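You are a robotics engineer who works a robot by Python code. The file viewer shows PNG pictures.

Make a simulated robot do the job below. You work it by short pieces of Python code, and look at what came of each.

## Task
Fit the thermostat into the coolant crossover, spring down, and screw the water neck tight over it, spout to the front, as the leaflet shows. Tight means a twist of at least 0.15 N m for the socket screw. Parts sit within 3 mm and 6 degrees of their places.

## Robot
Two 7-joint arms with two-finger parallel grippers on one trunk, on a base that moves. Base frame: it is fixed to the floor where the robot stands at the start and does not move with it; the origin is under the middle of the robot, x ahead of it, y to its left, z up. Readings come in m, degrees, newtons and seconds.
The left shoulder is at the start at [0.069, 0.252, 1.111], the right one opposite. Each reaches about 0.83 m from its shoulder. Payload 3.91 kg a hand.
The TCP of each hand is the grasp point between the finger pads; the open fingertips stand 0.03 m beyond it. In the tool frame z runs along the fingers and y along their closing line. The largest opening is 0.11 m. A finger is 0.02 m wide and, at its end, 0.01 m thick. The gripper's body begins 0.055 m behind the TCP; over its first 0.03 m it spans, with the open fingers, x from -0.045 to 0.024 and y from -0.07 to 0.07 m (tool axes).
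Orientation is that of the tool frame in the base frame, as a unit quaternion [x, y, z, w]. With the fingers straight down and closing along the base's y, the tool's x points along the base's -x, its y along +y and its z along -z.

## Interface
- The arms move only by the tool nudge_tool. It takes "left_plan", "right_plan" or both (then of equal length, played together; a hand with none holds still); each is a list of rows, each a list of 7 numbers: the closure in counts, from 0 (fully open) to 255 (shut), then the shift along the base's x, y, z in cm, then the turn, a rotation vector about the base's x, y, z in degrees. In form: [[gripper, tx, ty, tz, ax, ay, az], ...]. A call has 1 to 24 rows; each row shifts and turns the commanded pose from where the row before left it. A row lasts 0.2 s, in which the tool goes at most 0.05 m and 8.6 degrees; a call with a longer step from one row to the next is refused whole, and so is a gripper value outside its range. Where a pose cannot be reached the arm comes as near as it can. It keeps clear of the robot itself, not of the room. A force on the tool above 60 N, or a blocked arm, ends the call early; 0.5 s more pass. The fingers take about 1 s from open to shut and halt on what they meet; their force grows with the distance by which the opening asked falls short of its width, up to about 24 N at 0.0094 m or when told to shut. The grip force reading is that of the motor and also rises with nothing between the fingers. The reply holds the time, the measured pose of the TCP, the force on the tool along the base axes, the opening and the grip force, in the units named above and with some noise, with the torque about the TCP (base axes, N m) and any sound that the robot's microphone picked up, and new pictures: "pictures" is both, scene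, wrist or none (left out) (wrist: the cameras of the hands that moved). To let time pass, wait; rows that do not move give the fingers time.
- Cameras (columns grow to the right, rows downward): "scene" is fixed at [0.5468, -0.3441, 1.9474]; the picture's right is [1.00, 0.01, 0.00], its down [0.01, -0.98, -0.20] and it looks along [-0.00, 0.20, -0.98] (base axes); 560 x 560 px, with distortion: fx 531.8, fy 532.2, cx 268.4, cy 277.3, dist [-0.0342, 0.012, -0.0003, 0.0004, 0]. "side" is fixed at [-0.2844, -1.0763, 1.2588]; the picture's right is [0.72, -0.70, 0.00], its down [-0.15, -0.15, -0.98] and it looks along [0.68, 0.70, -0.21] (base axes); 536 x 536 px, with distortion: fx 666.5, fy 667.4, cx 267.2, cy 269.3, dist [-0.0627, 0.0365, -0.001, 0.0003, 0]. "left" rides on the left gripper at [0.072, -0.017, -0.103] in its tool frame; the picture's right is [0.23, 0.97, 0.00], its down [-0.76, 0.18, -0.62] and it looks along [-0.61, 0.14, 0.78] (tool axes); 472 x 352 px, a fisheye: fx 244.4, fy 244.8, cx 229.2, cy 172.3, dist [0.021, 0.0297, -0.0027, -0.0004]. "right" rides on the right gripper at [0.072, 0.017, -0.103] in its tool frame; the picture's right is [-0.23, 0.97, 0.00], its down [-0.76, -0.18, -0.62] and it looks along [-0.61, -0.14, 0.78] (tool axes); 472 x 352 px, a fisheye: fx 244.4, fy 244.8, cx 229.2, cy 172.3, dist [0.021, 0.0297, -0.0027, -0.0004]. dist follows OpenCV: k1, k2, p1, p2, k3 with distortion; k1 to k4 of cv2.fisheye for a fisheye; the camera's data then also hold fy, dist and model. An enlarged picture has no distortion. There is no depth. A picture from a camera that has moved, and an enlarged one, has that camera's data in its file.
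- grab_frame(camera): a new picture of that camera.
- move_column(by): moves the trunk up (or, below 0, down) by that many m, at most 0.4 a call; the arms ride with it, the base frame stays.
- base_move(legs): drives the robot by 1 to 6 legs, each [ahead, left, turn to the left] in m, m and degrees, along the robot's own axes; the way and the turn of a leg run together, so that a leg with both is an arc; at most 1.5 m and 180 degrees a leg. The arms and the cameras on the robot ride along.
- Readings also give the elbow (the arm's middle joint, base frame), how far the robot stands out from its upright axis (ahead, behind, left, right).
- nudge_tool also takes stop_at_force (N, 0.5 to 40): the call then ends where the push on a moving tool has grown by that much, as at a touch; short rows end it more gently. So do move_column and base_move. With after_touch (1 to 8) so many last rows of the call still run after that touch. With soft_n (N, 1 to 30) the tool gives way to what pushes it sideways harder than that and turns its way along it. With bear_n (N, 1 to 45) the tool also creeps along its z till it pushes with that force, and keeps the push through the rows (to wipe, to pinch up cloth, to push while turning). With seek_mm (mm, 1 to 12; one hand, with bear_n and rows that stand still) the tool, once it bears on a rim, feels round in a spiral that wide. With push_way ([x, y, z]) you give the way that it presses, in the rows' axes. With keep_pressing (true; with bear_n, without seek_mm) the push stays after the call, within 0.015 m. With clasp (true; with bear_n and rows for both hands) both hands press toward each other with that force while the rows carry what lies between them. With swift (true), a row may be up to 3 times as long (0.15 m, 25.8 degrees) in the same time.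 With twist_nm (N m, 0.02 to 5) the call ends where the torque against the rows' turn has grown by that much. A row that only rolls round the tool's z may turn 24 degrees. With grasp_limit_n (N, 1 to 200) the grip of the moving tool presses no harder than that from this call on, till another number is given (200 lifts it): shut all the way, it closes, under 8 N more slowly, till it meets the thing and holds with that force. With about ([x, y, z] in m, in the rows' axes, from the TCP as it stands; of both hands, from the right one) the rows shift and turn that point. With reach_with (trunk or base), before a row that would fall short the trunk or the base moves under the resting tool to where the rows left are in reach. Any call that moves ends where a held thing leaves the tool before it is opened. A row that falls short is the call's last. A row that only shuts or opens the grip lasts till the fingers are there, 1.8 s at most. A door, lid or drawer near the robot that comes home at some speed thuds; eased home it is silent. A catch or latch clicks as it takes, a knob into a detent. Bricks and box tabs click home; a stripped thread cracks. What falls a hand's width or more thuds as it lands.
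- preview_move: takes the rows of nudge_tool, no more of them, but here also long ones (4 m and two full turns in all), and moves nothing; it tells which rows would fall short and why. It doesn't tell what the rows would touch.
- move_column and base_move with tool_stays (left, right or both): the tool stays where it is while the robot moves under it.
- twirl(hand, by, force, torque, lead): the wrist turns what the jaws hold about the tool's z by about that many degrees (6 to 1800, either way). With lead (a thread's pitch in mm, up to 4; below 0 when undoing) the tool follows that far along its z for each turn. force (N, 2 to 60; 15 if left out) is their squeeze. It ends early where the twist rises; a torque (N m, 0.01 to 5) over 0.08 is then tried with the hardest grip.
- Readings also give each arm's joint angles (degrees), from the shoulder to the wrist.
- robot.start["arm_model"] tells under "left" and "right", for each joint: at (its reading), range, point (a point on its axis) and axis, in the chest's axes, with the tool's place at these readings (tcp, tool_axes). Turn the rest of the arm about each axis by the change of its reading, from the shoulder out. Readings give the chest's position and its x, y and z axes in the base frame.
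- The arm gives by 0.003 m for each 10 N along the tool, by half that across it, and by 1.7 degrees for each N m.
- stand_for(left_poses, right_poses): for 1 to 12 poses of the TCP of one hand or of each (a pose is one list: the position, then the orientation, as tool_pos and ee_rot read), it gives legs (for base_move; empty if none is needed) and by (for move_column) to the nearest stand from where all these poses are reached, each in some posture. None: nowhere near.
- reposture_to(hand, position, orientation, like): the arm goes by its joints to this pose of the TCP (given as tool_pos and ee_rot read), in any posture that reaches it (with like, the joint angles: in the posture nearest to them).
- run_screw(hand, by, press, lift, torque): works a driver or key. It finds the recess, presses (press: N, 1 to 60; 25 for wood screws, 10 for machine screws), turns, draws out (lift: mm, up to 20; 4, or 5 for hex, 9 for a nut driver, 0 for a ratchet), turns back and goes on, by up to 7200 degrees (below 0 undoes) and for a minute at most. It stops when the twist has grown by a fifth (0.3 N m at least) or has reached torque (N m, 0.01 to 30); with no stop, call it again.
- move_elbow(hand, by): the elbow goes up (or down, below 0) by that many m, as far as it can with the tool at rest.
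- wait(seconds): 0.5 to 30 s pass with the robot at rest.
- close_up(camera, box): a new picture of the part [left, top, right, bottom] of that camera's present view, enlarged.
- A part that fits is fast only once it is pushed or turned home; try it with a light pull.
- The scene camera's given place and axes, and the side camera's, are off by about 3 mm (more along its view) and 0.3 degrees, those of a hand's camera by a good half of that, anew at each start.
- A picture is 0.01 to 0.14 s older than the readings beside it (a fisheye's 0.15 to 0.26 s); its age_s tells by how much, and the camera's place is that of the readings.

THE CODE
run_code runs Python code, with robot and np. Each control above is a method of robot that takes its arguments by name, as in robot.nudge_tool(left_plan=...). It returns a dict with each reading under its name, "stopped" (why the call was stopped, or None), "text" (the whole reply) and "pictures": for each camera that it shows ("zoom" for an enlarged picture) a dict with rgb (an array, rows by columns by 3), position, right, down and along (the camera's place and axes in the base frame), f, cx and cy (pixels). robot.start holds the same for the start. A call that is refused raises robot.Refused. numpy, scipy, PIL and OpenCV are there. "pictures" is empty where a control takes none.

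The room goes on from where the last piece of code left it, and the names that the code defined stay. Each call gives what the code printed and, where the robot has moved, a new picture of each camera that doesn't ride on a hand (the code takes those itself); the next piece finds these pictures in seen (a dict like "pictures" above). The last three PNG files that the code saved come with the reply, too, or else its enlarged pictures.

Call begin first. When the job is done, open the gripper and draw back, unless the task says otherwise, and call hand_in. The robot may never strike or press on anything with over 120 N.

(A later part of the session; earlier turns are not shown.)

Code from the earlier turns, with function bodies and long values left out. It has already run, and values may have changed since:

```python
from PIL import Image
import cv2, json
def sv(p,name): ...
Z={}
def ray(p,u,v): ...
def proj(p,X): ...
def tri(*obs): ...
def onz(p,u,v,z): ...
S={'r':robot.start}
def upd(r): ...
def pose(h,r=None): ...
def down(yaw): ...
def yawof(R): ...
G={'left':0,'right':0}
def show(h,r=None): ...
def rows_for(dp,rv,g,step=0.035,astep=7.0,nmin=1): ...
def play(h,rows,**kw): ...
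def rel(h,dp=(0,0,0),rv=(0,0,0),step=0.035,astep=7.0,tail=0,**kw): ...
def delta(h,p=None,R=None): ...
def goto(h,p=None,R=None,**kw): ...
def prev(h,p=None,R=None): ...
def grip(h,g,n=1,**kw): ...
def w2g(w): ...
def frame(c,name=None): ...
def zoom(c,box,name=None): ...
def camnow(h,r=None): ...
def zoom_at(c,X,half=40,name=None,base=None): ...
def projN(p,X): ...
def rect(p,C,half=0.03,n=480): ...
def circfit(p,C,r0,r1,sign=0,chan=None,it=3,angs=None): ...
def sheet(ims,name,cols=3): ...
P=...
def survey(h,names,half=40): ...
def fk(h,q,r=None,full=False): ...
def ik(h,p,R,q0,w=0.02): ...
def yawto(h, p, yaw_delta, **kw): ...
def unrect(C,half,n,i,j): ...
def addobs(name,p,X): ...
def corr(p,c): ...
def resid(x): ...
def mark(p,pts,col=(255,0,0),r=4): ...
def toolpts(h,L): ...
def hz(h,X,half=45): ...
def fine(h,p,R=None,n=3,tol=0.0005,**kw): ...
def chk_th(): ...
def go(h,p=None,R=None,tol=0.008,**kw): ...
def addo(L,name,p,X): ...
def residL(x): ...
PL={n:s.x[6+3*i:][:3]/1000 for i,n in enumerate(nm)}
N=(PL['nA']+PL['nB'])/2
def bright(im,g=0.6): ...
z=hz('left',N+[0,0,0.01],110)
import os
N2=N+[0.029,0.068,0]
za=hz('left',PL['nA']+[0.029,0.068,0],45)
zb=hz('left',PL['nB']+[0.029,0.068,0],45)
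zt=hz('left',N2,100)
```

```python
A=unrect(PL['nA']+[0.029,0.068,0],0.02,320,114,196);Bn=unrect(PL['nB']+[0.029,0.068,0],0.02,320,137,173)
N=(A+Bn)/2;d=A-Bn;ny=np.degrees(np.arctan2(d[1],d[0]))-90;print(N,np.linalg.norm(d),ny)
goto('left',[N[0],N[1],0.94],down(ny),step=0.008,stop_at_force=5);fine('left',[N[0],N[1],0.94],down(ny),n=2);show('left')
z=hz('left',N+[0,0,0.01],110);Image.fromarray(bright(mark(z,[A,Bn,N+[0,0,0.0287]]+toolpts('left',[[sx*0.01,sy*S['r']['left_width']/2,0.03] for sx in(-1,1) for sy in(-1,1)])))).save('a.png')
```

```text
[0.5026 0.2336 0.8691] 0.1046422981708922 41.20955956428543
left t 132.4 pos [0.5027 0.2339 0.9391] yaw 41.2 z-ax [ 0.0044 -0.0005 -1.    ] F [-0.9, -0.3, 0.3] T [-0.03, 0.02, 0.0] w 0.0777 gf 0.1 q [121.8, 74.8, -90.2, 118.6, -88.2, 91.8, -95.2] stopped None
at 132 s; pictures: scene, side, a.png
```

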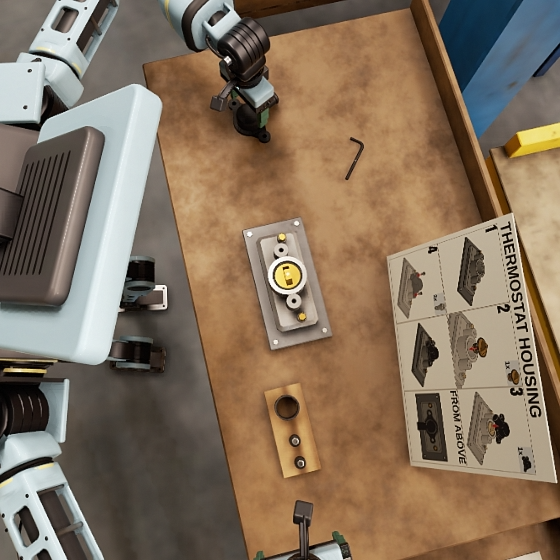

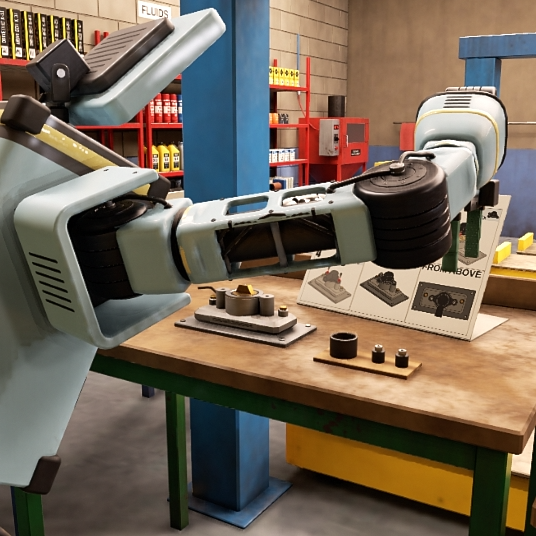

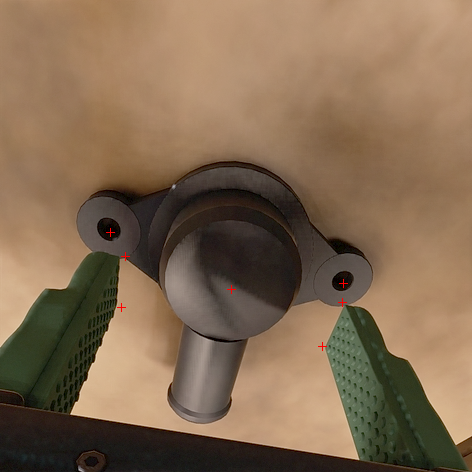

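```python
goto('left',[N[0],N[1],0.904],down(ny),step=0.006,stop_at_force=5,tail=2);show('left')
z=hz('left',N+[0,0,0.01],120);Image.fromarray(bright(mark(z,[A,Bn,N+[0,0,0.0287]]+toolpts('left',[[sx*0.01,sy*S['r']['left_width']/2,0.03] for sx in(-1,1) for sy in(-1,1)])))).save('a.png')
```

```text
left t 134.4 pos [0.5035 0.2341 0.9045] yaw 41.2 z-ax [ 0.0037  0.0014 -1.    ] F [0.5, 0.6, -0.1] T [0.01, 0.0, 0.02] w 0.0777 gf 0.0 q [119.9, 74.7, -94.6, 118.4, -91.5, 86.7, -95.2] stopped None
at 134 s; pictures: scene, side, a.png
```

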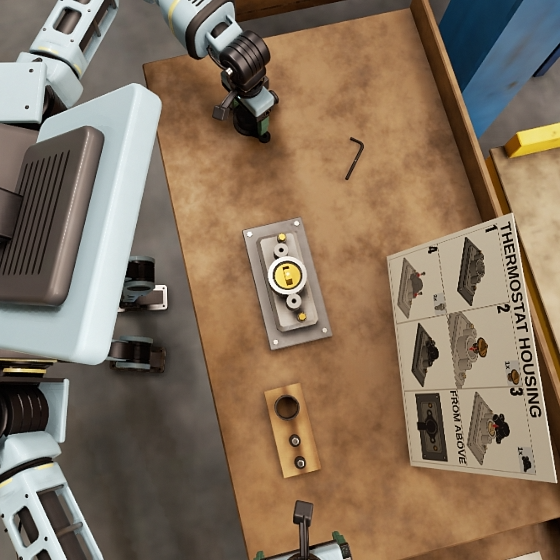

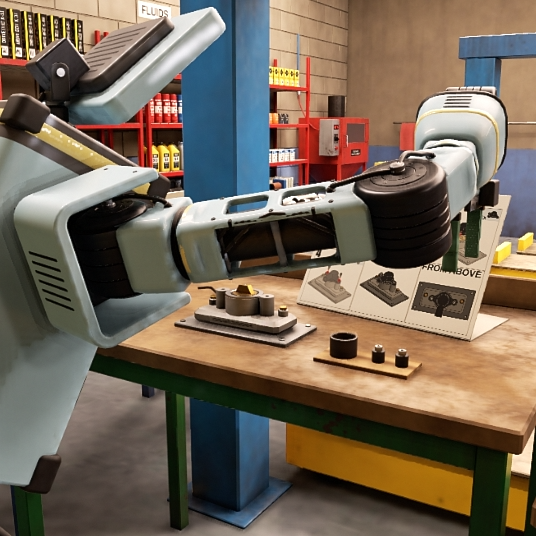

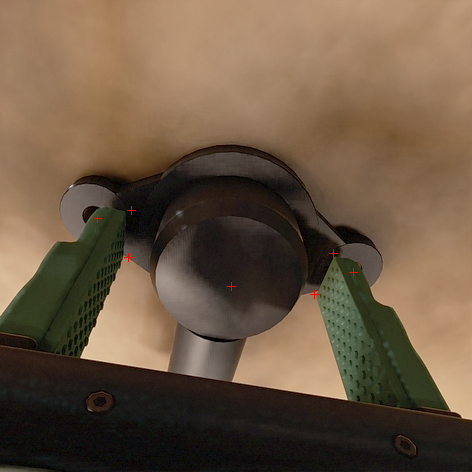

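```python
grip('left',w2g(0.062),2);grip('left',255,3);show('left')
Tg=pose('left')
rel('left',[0,0,0.02],step=0.005,stop_at_force=15);rel('left',[0,0,0.04],step=0.012,tail=4);show('left')
z=hz('left',toolpts('left',[[0,0,0.025]])[0],120);Image.fromarray(bright(z['rgb'])).save('a.png')
```

```text
left t 136.2 pos [0.5038 0.2341 0.9046] yaw 41.2 z-ax [ 0.0037  0.0014 -1.    ] F [-0.2, -0.1, -0.2] T [-0.04, -0.05, 0.0] w 0.0558 gf 23.4 q [119.9, 74.6, -94.6, 118.3, -91.5, 86.7, -95.2] stopped None
left t 139.1 pos [0.5037 0.2329 0.9648] yaw 41.2 z-ax [ 0.0026 -0.0012 -1.    ] F [0.2, -0.5, -2.3] T [-0.01, 0.01, 0.0] w 0.0558 gf 24.4 q [124.7, 74.3, -89.2, 118.1, -85.6, 94.9, -95.0] stopped None
at 139 s; pictures: scene, side, a.png
```

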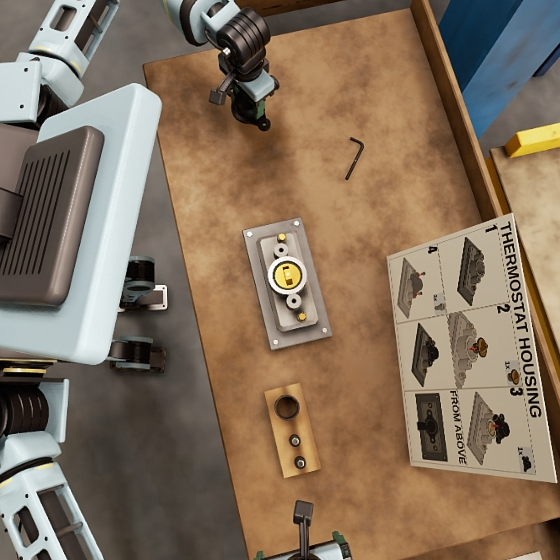

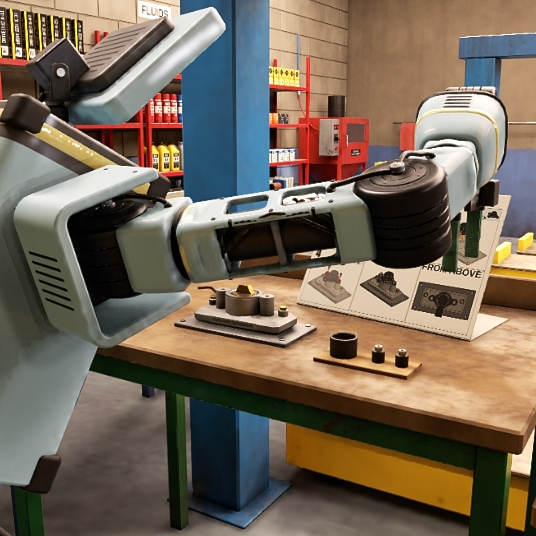

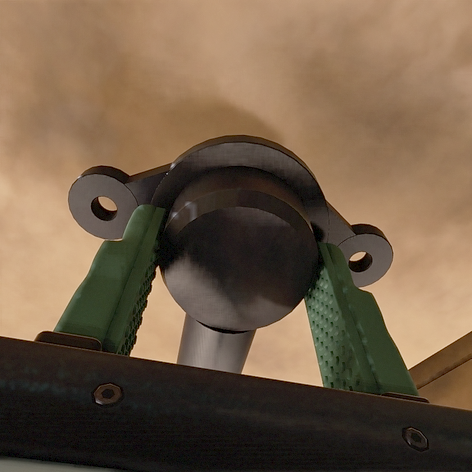

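```python
BL=(PL['hL']+PL['hR'])/2
go('left',[0.52,0.20,1.03],None,step=0.02)
go('left',[0.57,0.02,1.03],down(193.9),step=0.02,astep=6);show('left')
go('left',[BL[0],BL[1],1.03],down(193.9),step=0.02);fine('left',[BL[0],BL[1],1.015],down(193.9));show('left')
z=hz('left',toolpts('left',[[0,0,0.035]])[0],120);Image.fromarray(bright(z['rgb'])).save('a.png')
zoom('side',[185,230,305,350],'b.png');
```

```text
left t 146.3 pos [0.5713 0.0209 1.03  ] yaw -166.0 z-ax [ 0.0057  0.0027 -1.    ] F [-0.3, 0.1, -2.2] T [0.03, -0.01, 0.0] w 0.0558 gf 23.3 q [136.1, 36.8, -93.3, 102.1, -75.5, 93.8, 79.2] stopped None
left t 150.6 pos [ 0.5853 -0.1334  1.0129] yaw -165.9 z-ax [ 0.002   0.0002 -1.    ] F [-0.4, -0.5, -2.1] T [0.0, -0.01, 0.0] w 0.0558 gf 24.2 q [133.2, 12.1, -93.2, 85.1, -76.1, 91.0, 86.8] stopped None
at 151 s; pictures: scene, side, a.png, b.png
```

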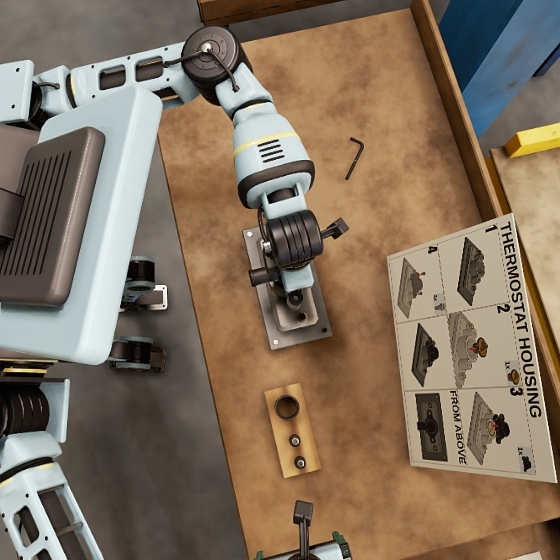

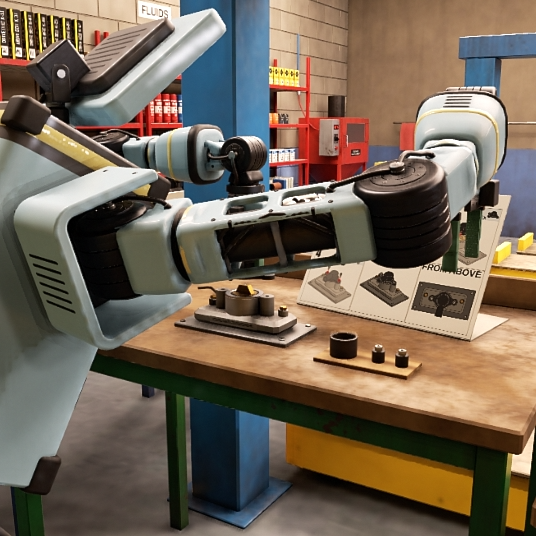

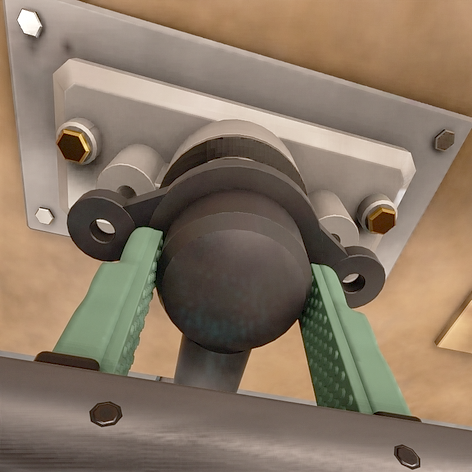

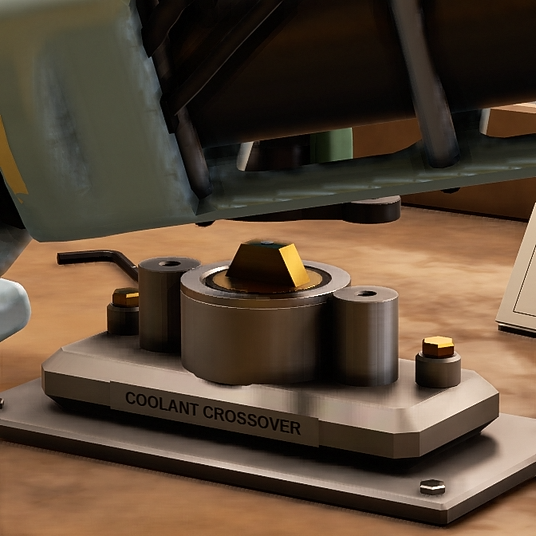

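```python
r=upd(robot.move_elbow(hand='right',by=0.09));print(r['right_elbow'],r['right_joint angles'],r['stopped']);show('left')
goto('left',[BL[0],BL[1],0.986],down(193.9),step=0.005,stop_at_force=5,tail=2);show('left')
def chk_neck():
    z=hz('left',toolpts('left',[[0,0,0.035]])[0],120);Image.fromarray(bright(z['rgb'])).save('a.png')
    zs=zoom('side',[195,245,290,340],'b.png')
    zc=zoom('scene',[248,255,338,345],'c.png');return z,zs,zc
z,zs,zc=chk_neck()
```

```text
[0.2965, -0.6554, 1.2473] [166.5, 56.1, -132.4, 82.3, -65.9, 92.9, -86.9] None
left t 152.4 pos [ 0.5851 -0.1319  1.0137] yaw -165.9 z-ax [ 0.002   0.0002 -1.    ] F [0.1, -0.2, -1.5] T [0.04, -0.01, -0.01] w 0.0558 gf 24.3 q [133.8, 12.2, -94.2, 85.4, -75.4, 90.2, 86.7] stopped None
left t 154.2 pos [ 0.5834 -0.1336  0.986 ] yaw -166.4 z-ax [-0.0002  0.002  -1.    ] F [-0.7, 0.4, -2.2] T [-0.02, -0.06, -0.01] w 0.0558 gf 24.1 q [131.4, 12.3, -95.6, 86.5, -77.6, 88.0, 86.9] stopped None
at 154 s; pictures: scene, side, a.png, b.png, c.png
```

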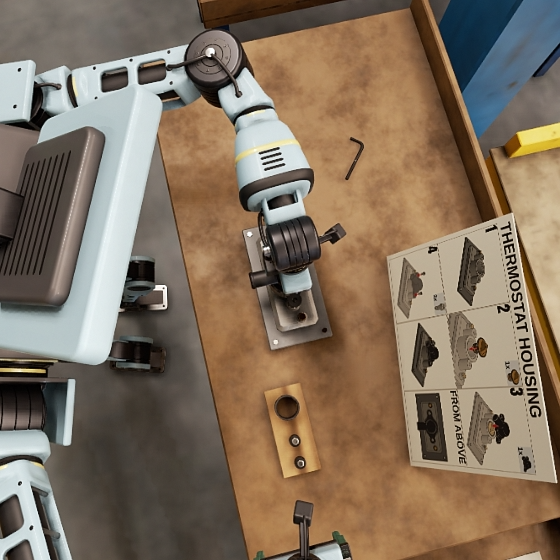

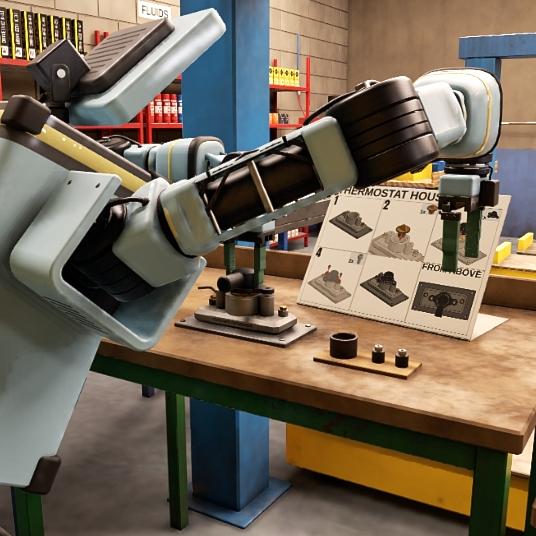

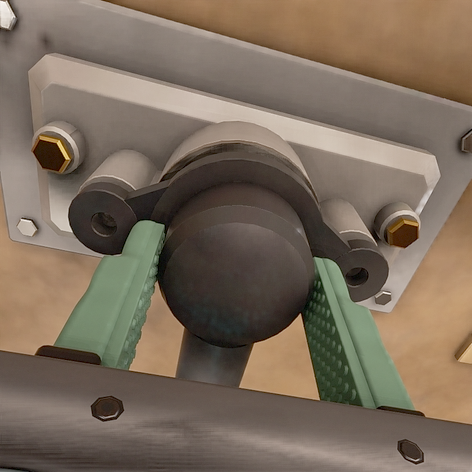

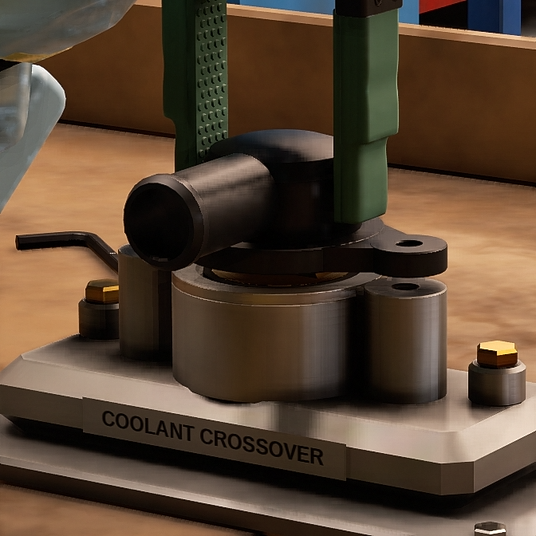

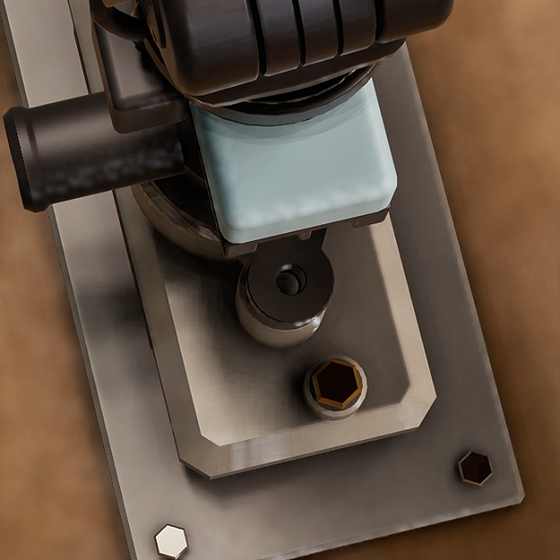

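```python
goto('left',[BL[0],BL[1],0.981],down(193.9),step=0.002,stop_at_force=5,tail=3);show('left')
def meas_neck():
    p,R=pose('left');ze=p[2]-0.0358
    ims=[];out={}
    for n in ['hL','hR']:
        z=hz('left',PL[n]+[0,0,0.005],45);out[n]=z
        for zz in (ze,0.9347):
            im=bright(rect(z,[PL[n][0],PL[n][1],zz],0.02,320),0.5);cv2.drawMarker(im,(160,160),(255,0,0),cv2.MARKER_CROSS,10,1);cv2.circle(im,(160,160),112,(255,0,0),1);ims.append(im)
    sheet(ims,'a.png',2)
    out['side']=zoom('side',[235,265,295,325],'b.png')
    out['scene']=zoom('scene',[270,280,320,330]);Image.fromarray(bright(out['scene']['rgb'])).save('c.png');return out
M=meas_neck()
```

```text
left t 155.6 pos [ 0.5853 -0.1305  0.9823] yaw -166.0 z-ax [-0.0002  0.002  -1.    ] F [-0.1, 0.3, -1.7] T [-0.02, -0.03, -0.01] w 0.0558 gf 24.1 q [131.0, 12.6, -95.9, 86.7, -78.0, 87.6, 87.2] stopped None
at 156 s; pictures: scene, side, a.png, b.png, c.png
```

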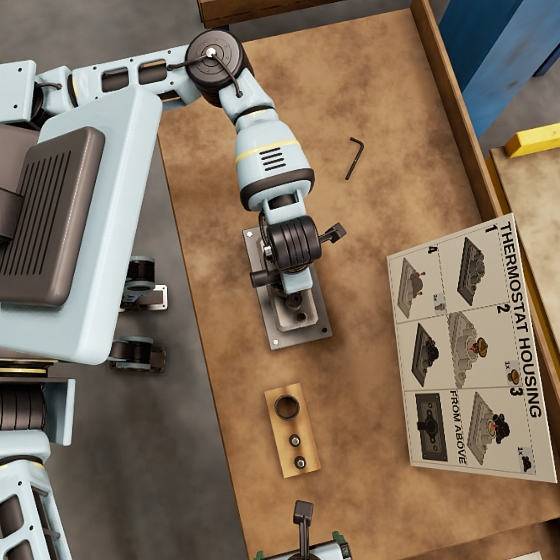

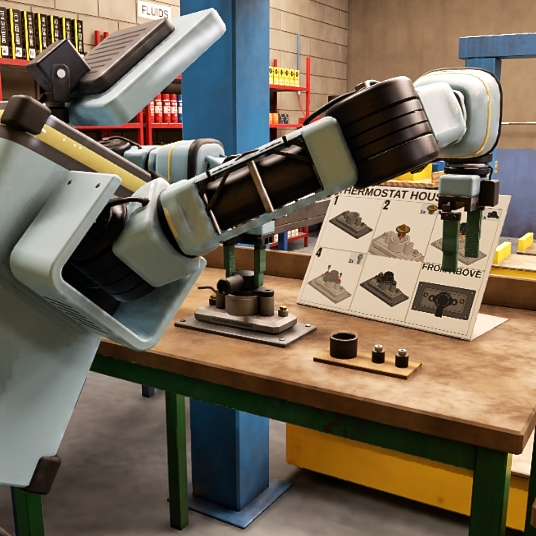

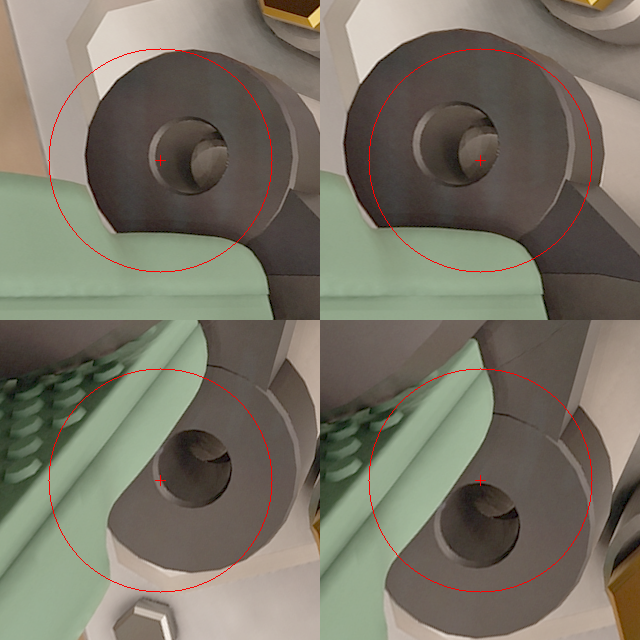

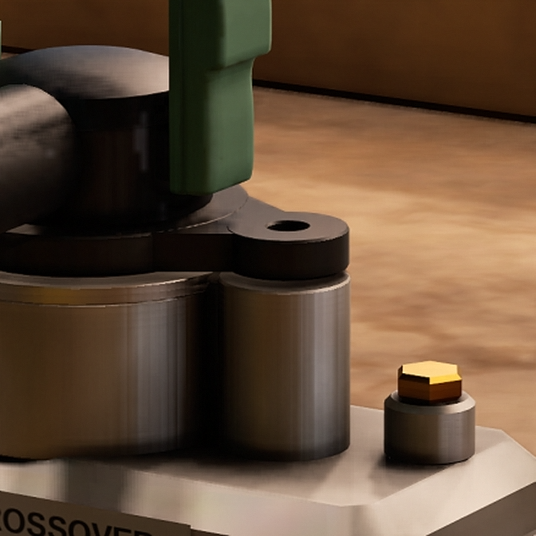

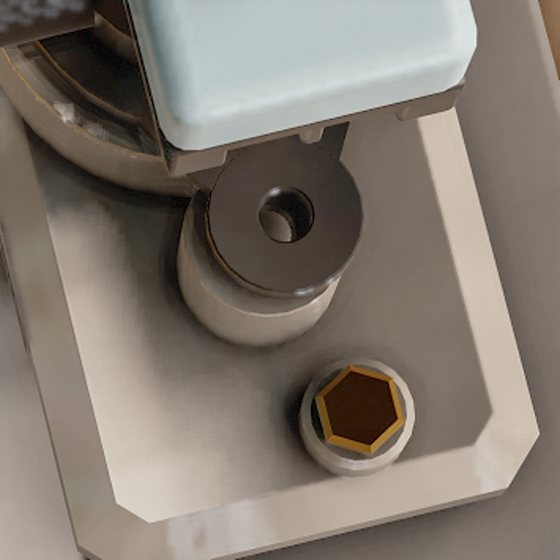

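```python
rel('left',[-0.0024,-0.0015,-0.0005],[0,0,-0.3],tail=3);show('left')
M=meas_neck()
def sc_cmp(zc,ze,n='hR'):
    # scene camera's own frame
    c0=onz(Z['sc_base2'],*({'hR':(294,357),'hL':(247,168)}[n]),0.9375)
    c0=circfit(Z['sc_base'],c0,0.012,0.016)[0]
    c1=circfit(zc,[c0[0],c0[1],0.9375+ze],0.0035,0.0058,sign=1)
    c2=circfit(zc,[c0[0],c0[1],0.9375+ze],0.011,0.0145,sign=0,angs=np.arange(-60,30,3))
    a=rect(Z['sc_base'],c0,0.02,320);b=bright(rect(zc,[c0[0],c0[1],0.9375+ze],0.02,320),0.5)
    for im in(a,b): cv2.drawMarker(im,(160,160),(255,0,0),cv2.MARKER_CROSS,10,1);cv2.circle(im,(160,160),38,(255,0,0),1);cv2.circle(im,(160,160),106,(255,0,0),1)
    print('hole',c0,'ear',c1,'off mm',(c1[0]-c0)*1000);return a,b
sheet(sc_cmp(M['scene'],pose('left')[0][2]-0.0358-0.9347),'c.png')
```

```text
left t 156.5 pos [ 0.5843 -0.1322  0.9809] yaw -166.4 z-ax [-0.0082  0.001  -1.    ] F [0.0, 0.3, -1.2] T [0.02, -0.03, 0.02] w 0.0558 gf 24.5 q [130.9, 12.4, -95.7, 86.6, -77.7, 87.8, 86.8] stopped None
hole [ 0.5945 -0.1869  0.9375] ear (array([ 0.5946, -0.1871,  0.9479]), np.float64(0.004762062356595276), np.float64(0.08904328963646066)) off mm [ 0.0755 -0.2749 10.4   ]
at 157 s; pictures: scene, side, a.png, b.png, c.png
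```

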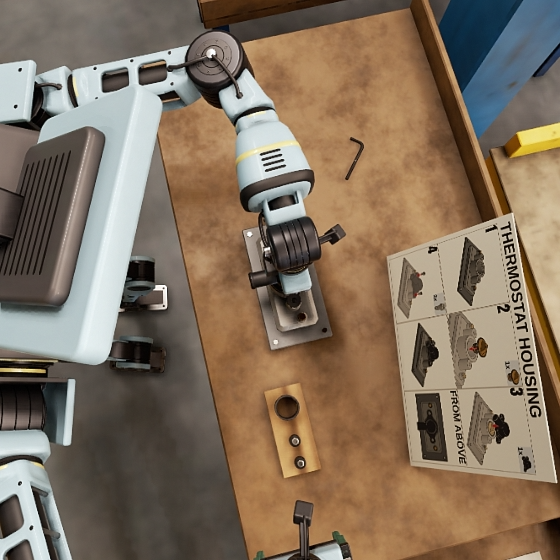

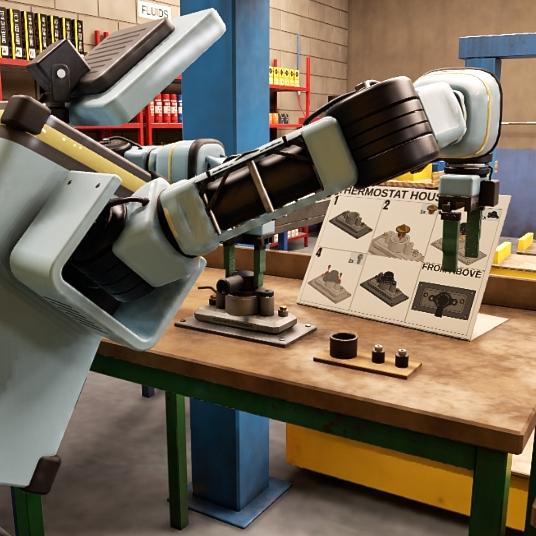

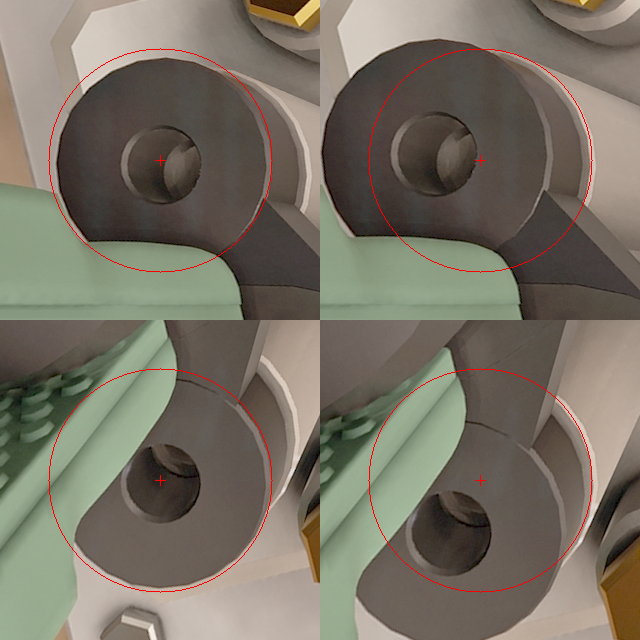

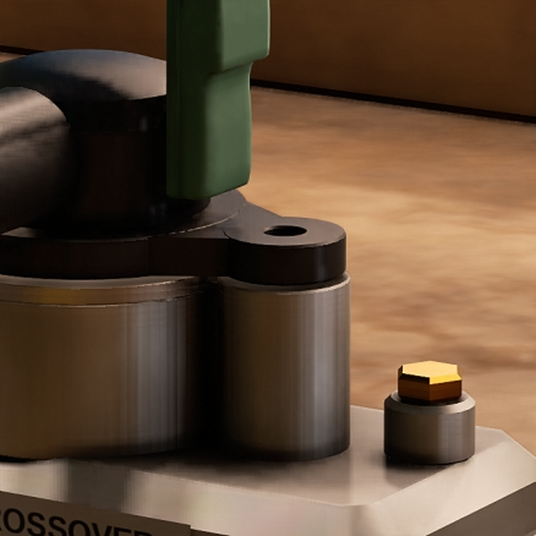

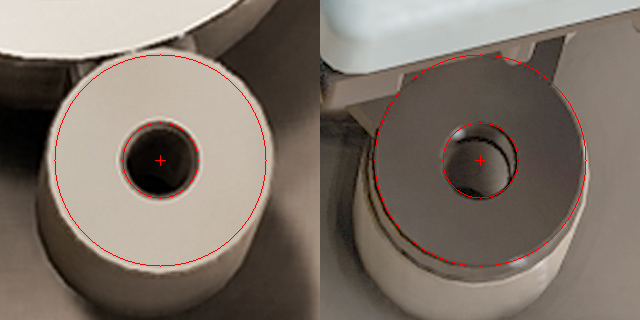

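```python
rel('left',[0,0,-0.005],step=0.0005,stop_at_force=4);show('left')
upd(robot.wait(seconds=0.5));show('left')
M=meas_neck()
sheet(sc_cmp(M['scene'],pose('left')[0][2]-0.0358-0.9347),'c.png')
```

```text
STOP stopped in row 7 (left hand): the force on the tool changed by as much as was asked; the commanded pose now lies on the row's line, as far along as the tool got
left t 158.4 pos [ 0.5848 -0.1317  0.9819] yaw -166.4 z-ax [-0.0084  0.003  -1.    ] F [-0.9, 0.3, -1.4] T [-0.01, -0.01, 0.0] w 0.0558 gf 24.0 q [130.8, 12.4, -95.8, 86.5, -77.8, 87.8, 86.8] stopped stopped in row 7 (left hand): the force on the tool changed by as much as was asked; the commanded pose now lies on the row's line, as far along as the tool got
left t 158.9 pos [ 0.5839 -0.1318  0.9806] yaw -166.4 z-ax [-0.0082  0.001  -1.    ] F [0.2, 0.3, -1.6] T [-0.02, -0.05, -0.01] w 0.0558 gf 24.6 q [130.8, 12.4, -95.8, 86.7, -77.8, 87.7, 87.0] stopped None
hole [ 0.5945 -0.1869  0.9375] ear (array([ 0.5943, -0.1875,  0.9476]), np.float64(0.004732707102256997), np.float64(0.0857728285565732)) off mm [-0.1923 -0.6502 10.1   ]
at 159 s; pictures: scene, side, a.png, b.png, c.png
```

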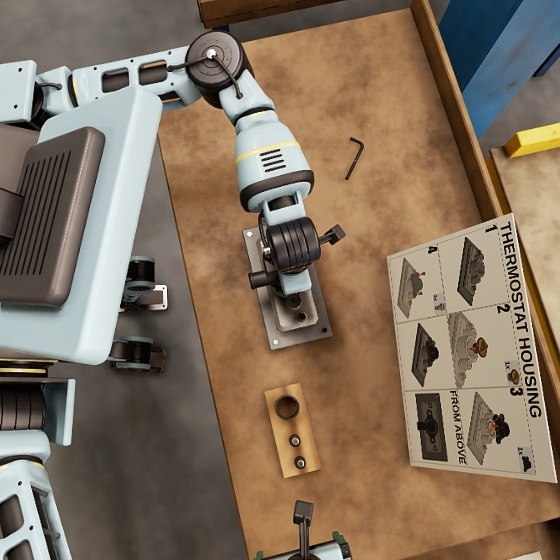

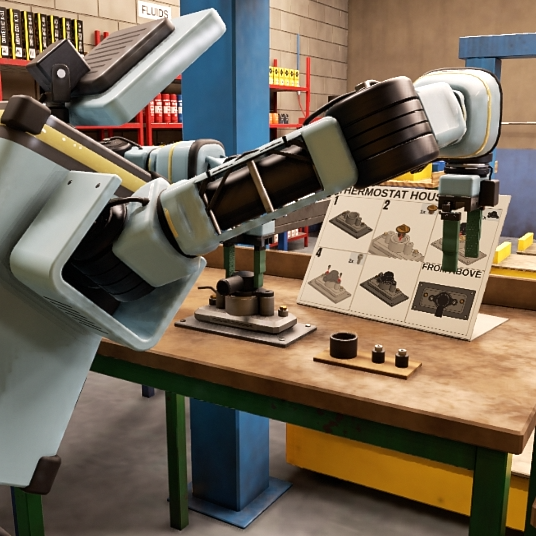

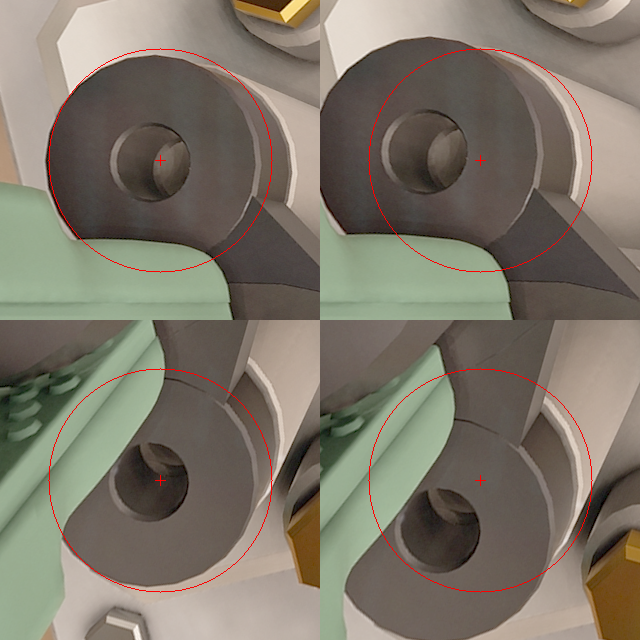

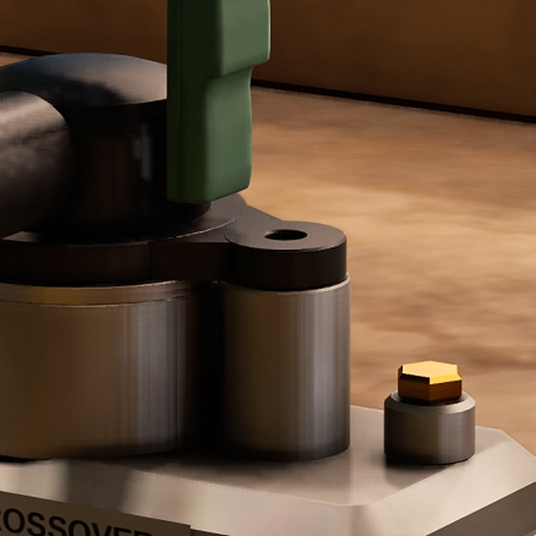

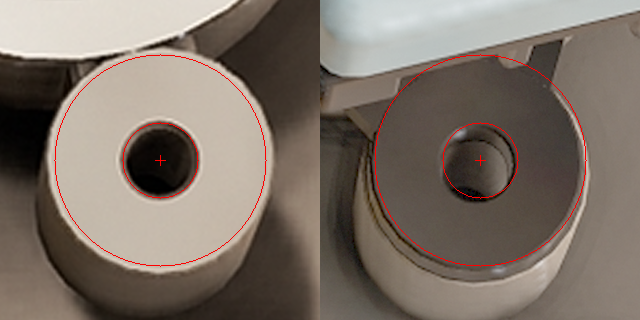

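```python
rel('left',[0,0,-0.0005],tail=1)
grip('left',w2g(0.06),2);grip('left',w2g(0.072),1);show('left')
rel('left',[0,0,0.045],step=0.01,tail=1)
grip('left',0)
def cam_over(h,X,yaw,z):
    R=down(yaw);off=R.apply([0.072,-0.017 if h=='left' else 0.017,0]);return np.array([X[0]-off[0],X[1]-off[1],z]),R
ims=[];TD={}
for n in ['hL','hR']:
    p,R=cam_over('left',PL[n],160,1.025);go('left',p,R,tail=2);upd(robot.wait(seconds=0.5))
    z=hz('left',PL[n],30);TD[n]=z;print(z['position'])
    for zz in (0.9437,0.9347):
        im=bright(rect(z,[PL[n][0],PL[n][1],zz],0.016,400),0.5);cv2.drawMarker(im,(200,200),(255,0,0),cv2.MARKER_CROSS,10,1);ims.append(im)
sheet(ims,'a.png',2)
zoom('side',[195,245,290,340],'b.png');
```

```text
left t 160.8 pos [ 0.5837 -0.1316  0.9806] yaw -166.4 z-ax [-0.0082  0.001  -1.    ] F [-0.2, 0.5, 0.1] T [-0.02, -0.04, -0.02] w 0.0717 gf 0.0 q [130.8, 12.4, -95.8, 86.8, -77.8, 87.7, 87.0] stopped None
[ 0.5741 -0.0795  1.1296]
[ 0.6019 -0.1826  1.1261]
at 167 s; pictures: scene, side, a.png, b.png
```

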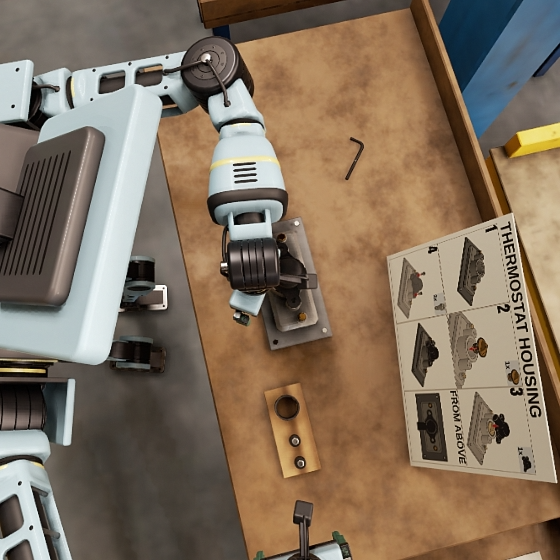

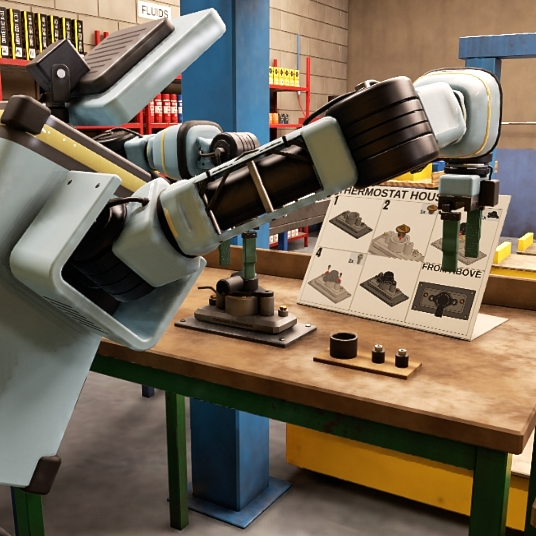

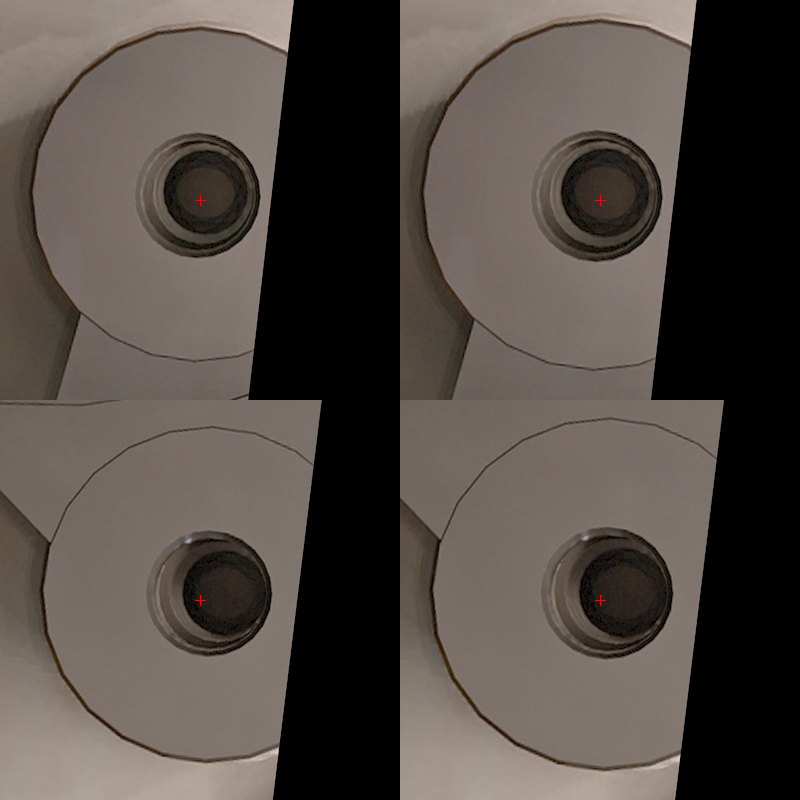

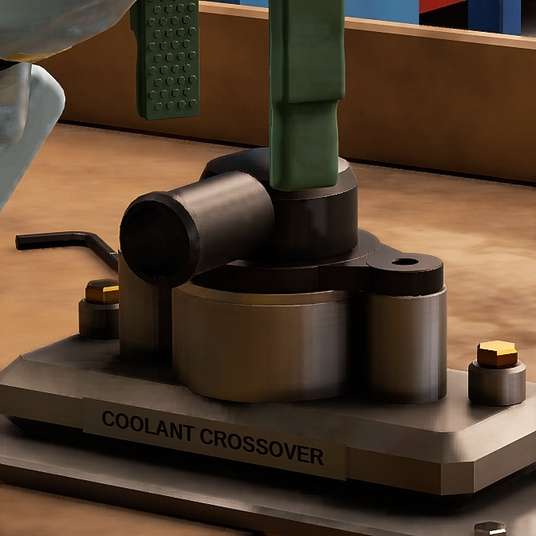

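```python
rel('left',[0,0,0.03])
go('left',[0.55,0.22,1.07],down(60))
go('right',[P['s1'][0],P['s1'][1],1.0],down(-76),step=0.025);show('right')
G['right']=w2g(0.03)
fine('right',[P['s1'][0],P['s1'][1],0.95],down(-76),step=0.012);show('right')
def multi(h,X,half,n=4):
    out=[]
    for k in range(n):
        upd(robot.wait(seconds=0.5));out.append(hz(h,X,half))
    return out
zz=multi('right',P['s1'],50)
ims=[]
for z in zz:
    im=rect(z,P['s1'],0.016,320);cv2.drawMarker(im,(160,160),(255,0,0),cv2.MARKER_CROSS,10,1);ims.append(im)
    print(circfit(z,P['s1']-[0,0,0.008],0.0085,0.0115,angs=np.arange(0,360,4)))
sheet(ims,'a.png',2)
Image.fromarray(mark(zz[-1],[P['s1']]+toolpts('right',[[sx*0.01,sy*S['r']['right_width']/2,0.03] for sx in(-1,1) for sy in(-1,1)]))).save('b.png')
zoom('side',[345,310,415,380],'c.png');
```

```text
right t 173.1 pos [ 0.5999 -0.4484  0.9975] yaw -75.9 z-ax [ 0.0032 -0.0025 -1.    ] F [-0.6, 0.6, 0.8] T [-0.03, 0.0, -0.01] w 0.1101 gf 0.0 q [147.7, 50.8, -116.3, 98.4, -73.1, 84.3, -61.5] stopped None
right t 175.2 pos [ 0.6024 -0.4472  0.9509] yaw -75.9 z-ax [-0.0063  0.0049 -1.    ] F [0.5, 0.1, 0.6] T [-0.02, -0.01, 0.01] w 0.0302 gf 0.1 q [142.4, 51.0, -117.1, 98.5, -76.2, 79.7, -61.3] stopped None
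(array([ 0.6006, -0.4479,  0.887 ]), np.float64(0.01089883213126787), np.float64(0.054078028223072255))
(array([ 0.6006, -0.4479,  0.887 ]), np.float64(0.010899870221621179), np.float64(0.057043951024612904))
(array([ 0.6006, -0.4478,  0.887 ]), np.float64(0.010898618801819757), np.float64(0.05472211080909117))
(array([ 0.6006, -0.4478,  0.887 ]), np.float64(0.010897047242400397), np.float64(0.05062550310893938))
at 177 s; pictures: scene, side, a.png, b.png, c.png
```

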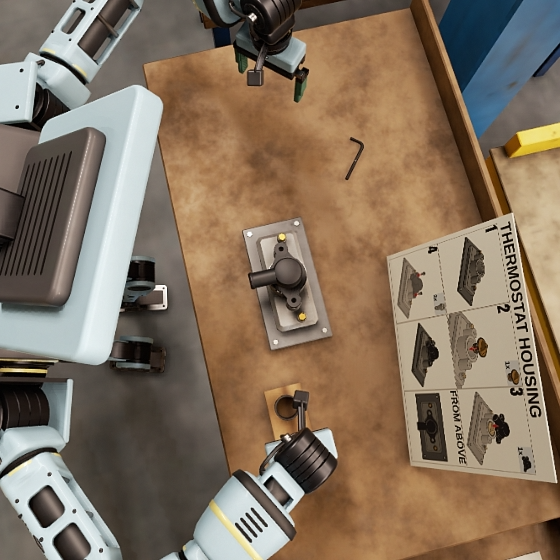

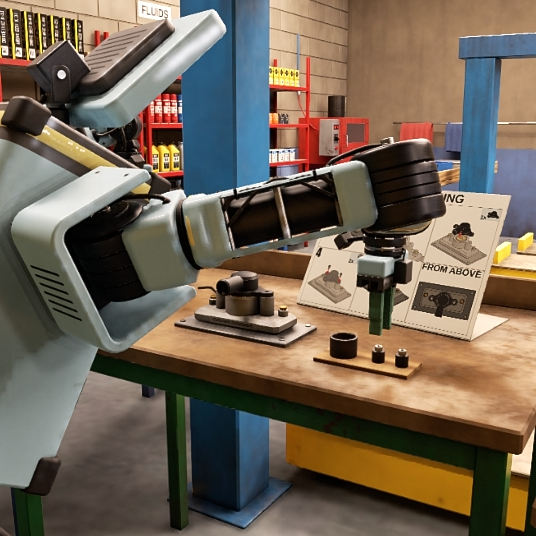

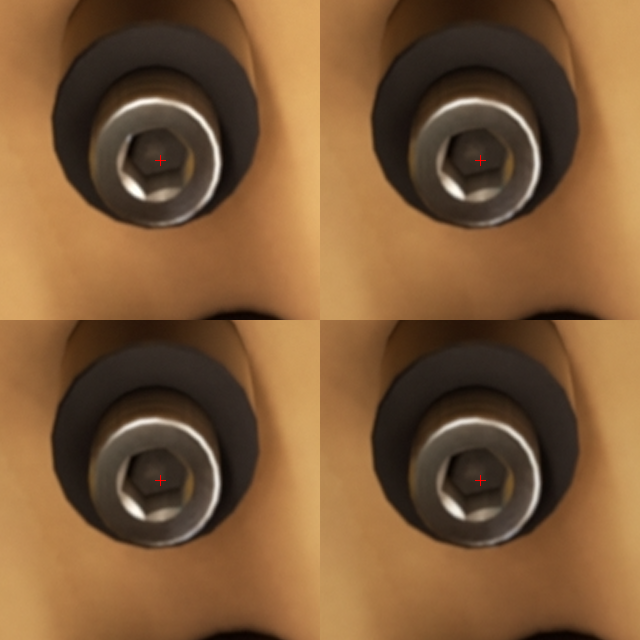

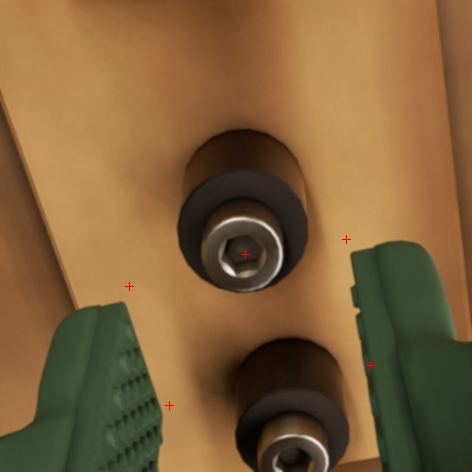

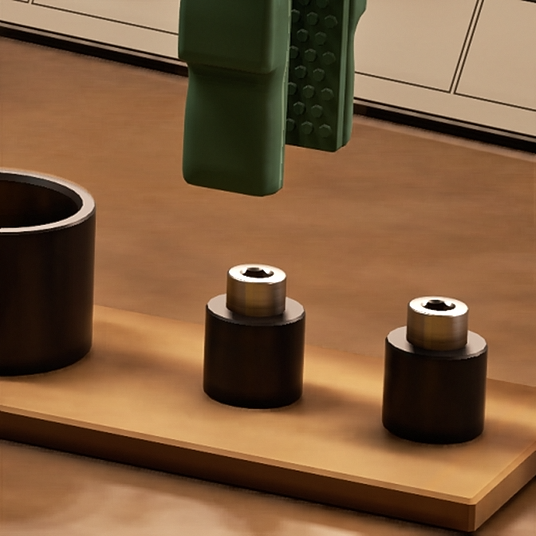

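```python
S1=np.array([0.6006,-0.4479,0.895])
def offx(yaw,d=0.0018): return down(yaw).apply([d,0,0])
G['right']=w2g(0.024)
goto('right',S1+offx(-54.6)+[0,0,0.04],down(-54.6),step=0.005,tail=2)
fine('right',S1+offx(-54.6)+[0,0,0.033],down(-54.6),n=2);upd(robot.wait(seconds=0.5));show('right')
def look_r(X,box,half=40):
    z=hz('right',X,half)
    Image.fromarray(mark(z,[X]+toolpts('right',[[sx*0.01,sy*S['r']['right_width']/2,0.03] for sx in(-1,1) for sy in(-1,1)]))).save('a.png')
    zs=zoom('side',box,'b.png');return z,zs
z,zs=look_r(S1,[355,320,405,370])
```

```text
right t 180.2 pos [ 0.5992 -0.4459  0.9278] yaw -54.7 z-ax [ 0.0009 -0.0027 -1.    ] F [0.0, -0.3, 0.5] T [-0.01, -0.03, 0.01] w 0.024 gf 0.0 q [141.0, 51.2, -118.0, 100.2, -78.6, 77.5, -80.7] stopped None
at 180 s; pictures: scene, side, a.png, b.png
```

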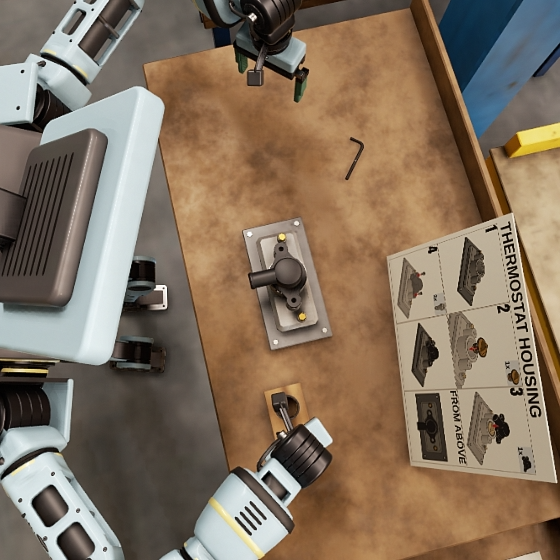

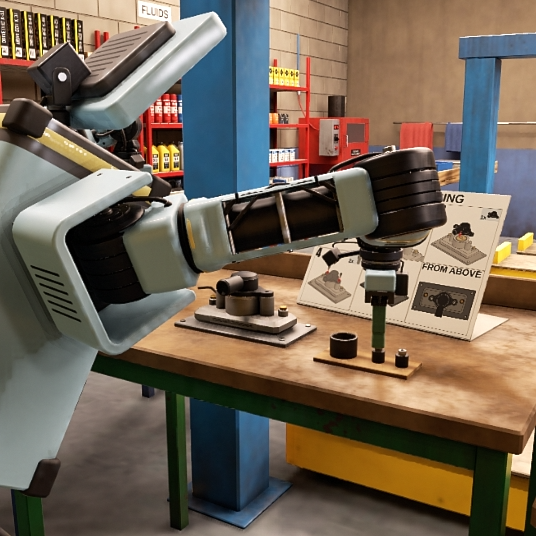

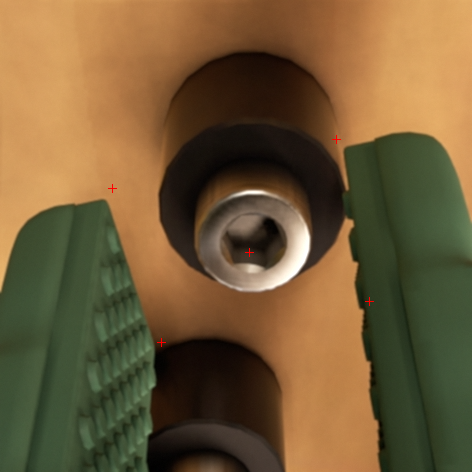

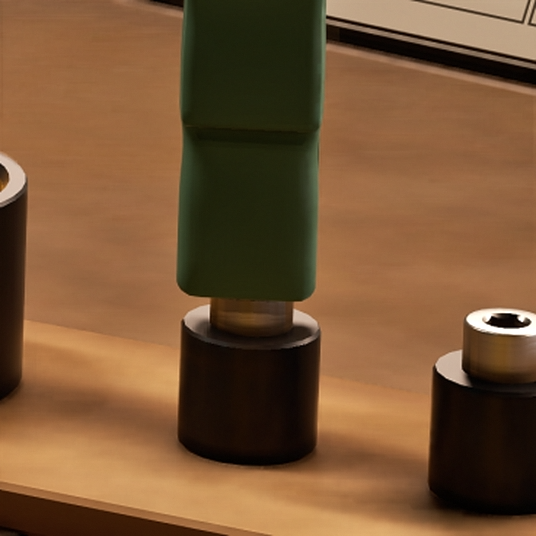

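```python
def camtool(z):
    p,R=z['tool'];r=z['raw'];return R.inv().apply(r['position']-p),R.inv().apply(r['along'])
print(camtool(z),camtool(zz[-1]))
R=down(-54.6)
rel('right',R.apply([-0.0008,0.0008,0])+[0,0,-0.0092],step=0.002,stop_at_force=4,tail=2);show('right')
z,zs=look_r(S1,[355,320,405,370])
```

```text
(array([ 0.0719,  0.0165, -0.1028]), array([-0.6079, -0.1414,  0.7813])) (array([ 0.0709,  0.0165, -0.103 ]), array([-0.6068, -0.1433,  0.7817]))
right t 181.8 pos [ 0.5997 -0.4463  0.9196] yaw -54.7 z-ax [ 0.0009 -0.0027 -1.    ] F [0.0, 0.5, -0.2] T [-0.02, -0.01, 0.0] w 0.024 gf 0.1 q [139.9, 51.2, -118.1, 100.1, -79.4, 76.5, -80.7] stopped None
at 182 s; pictures: scene, side, a.png, b.png
```

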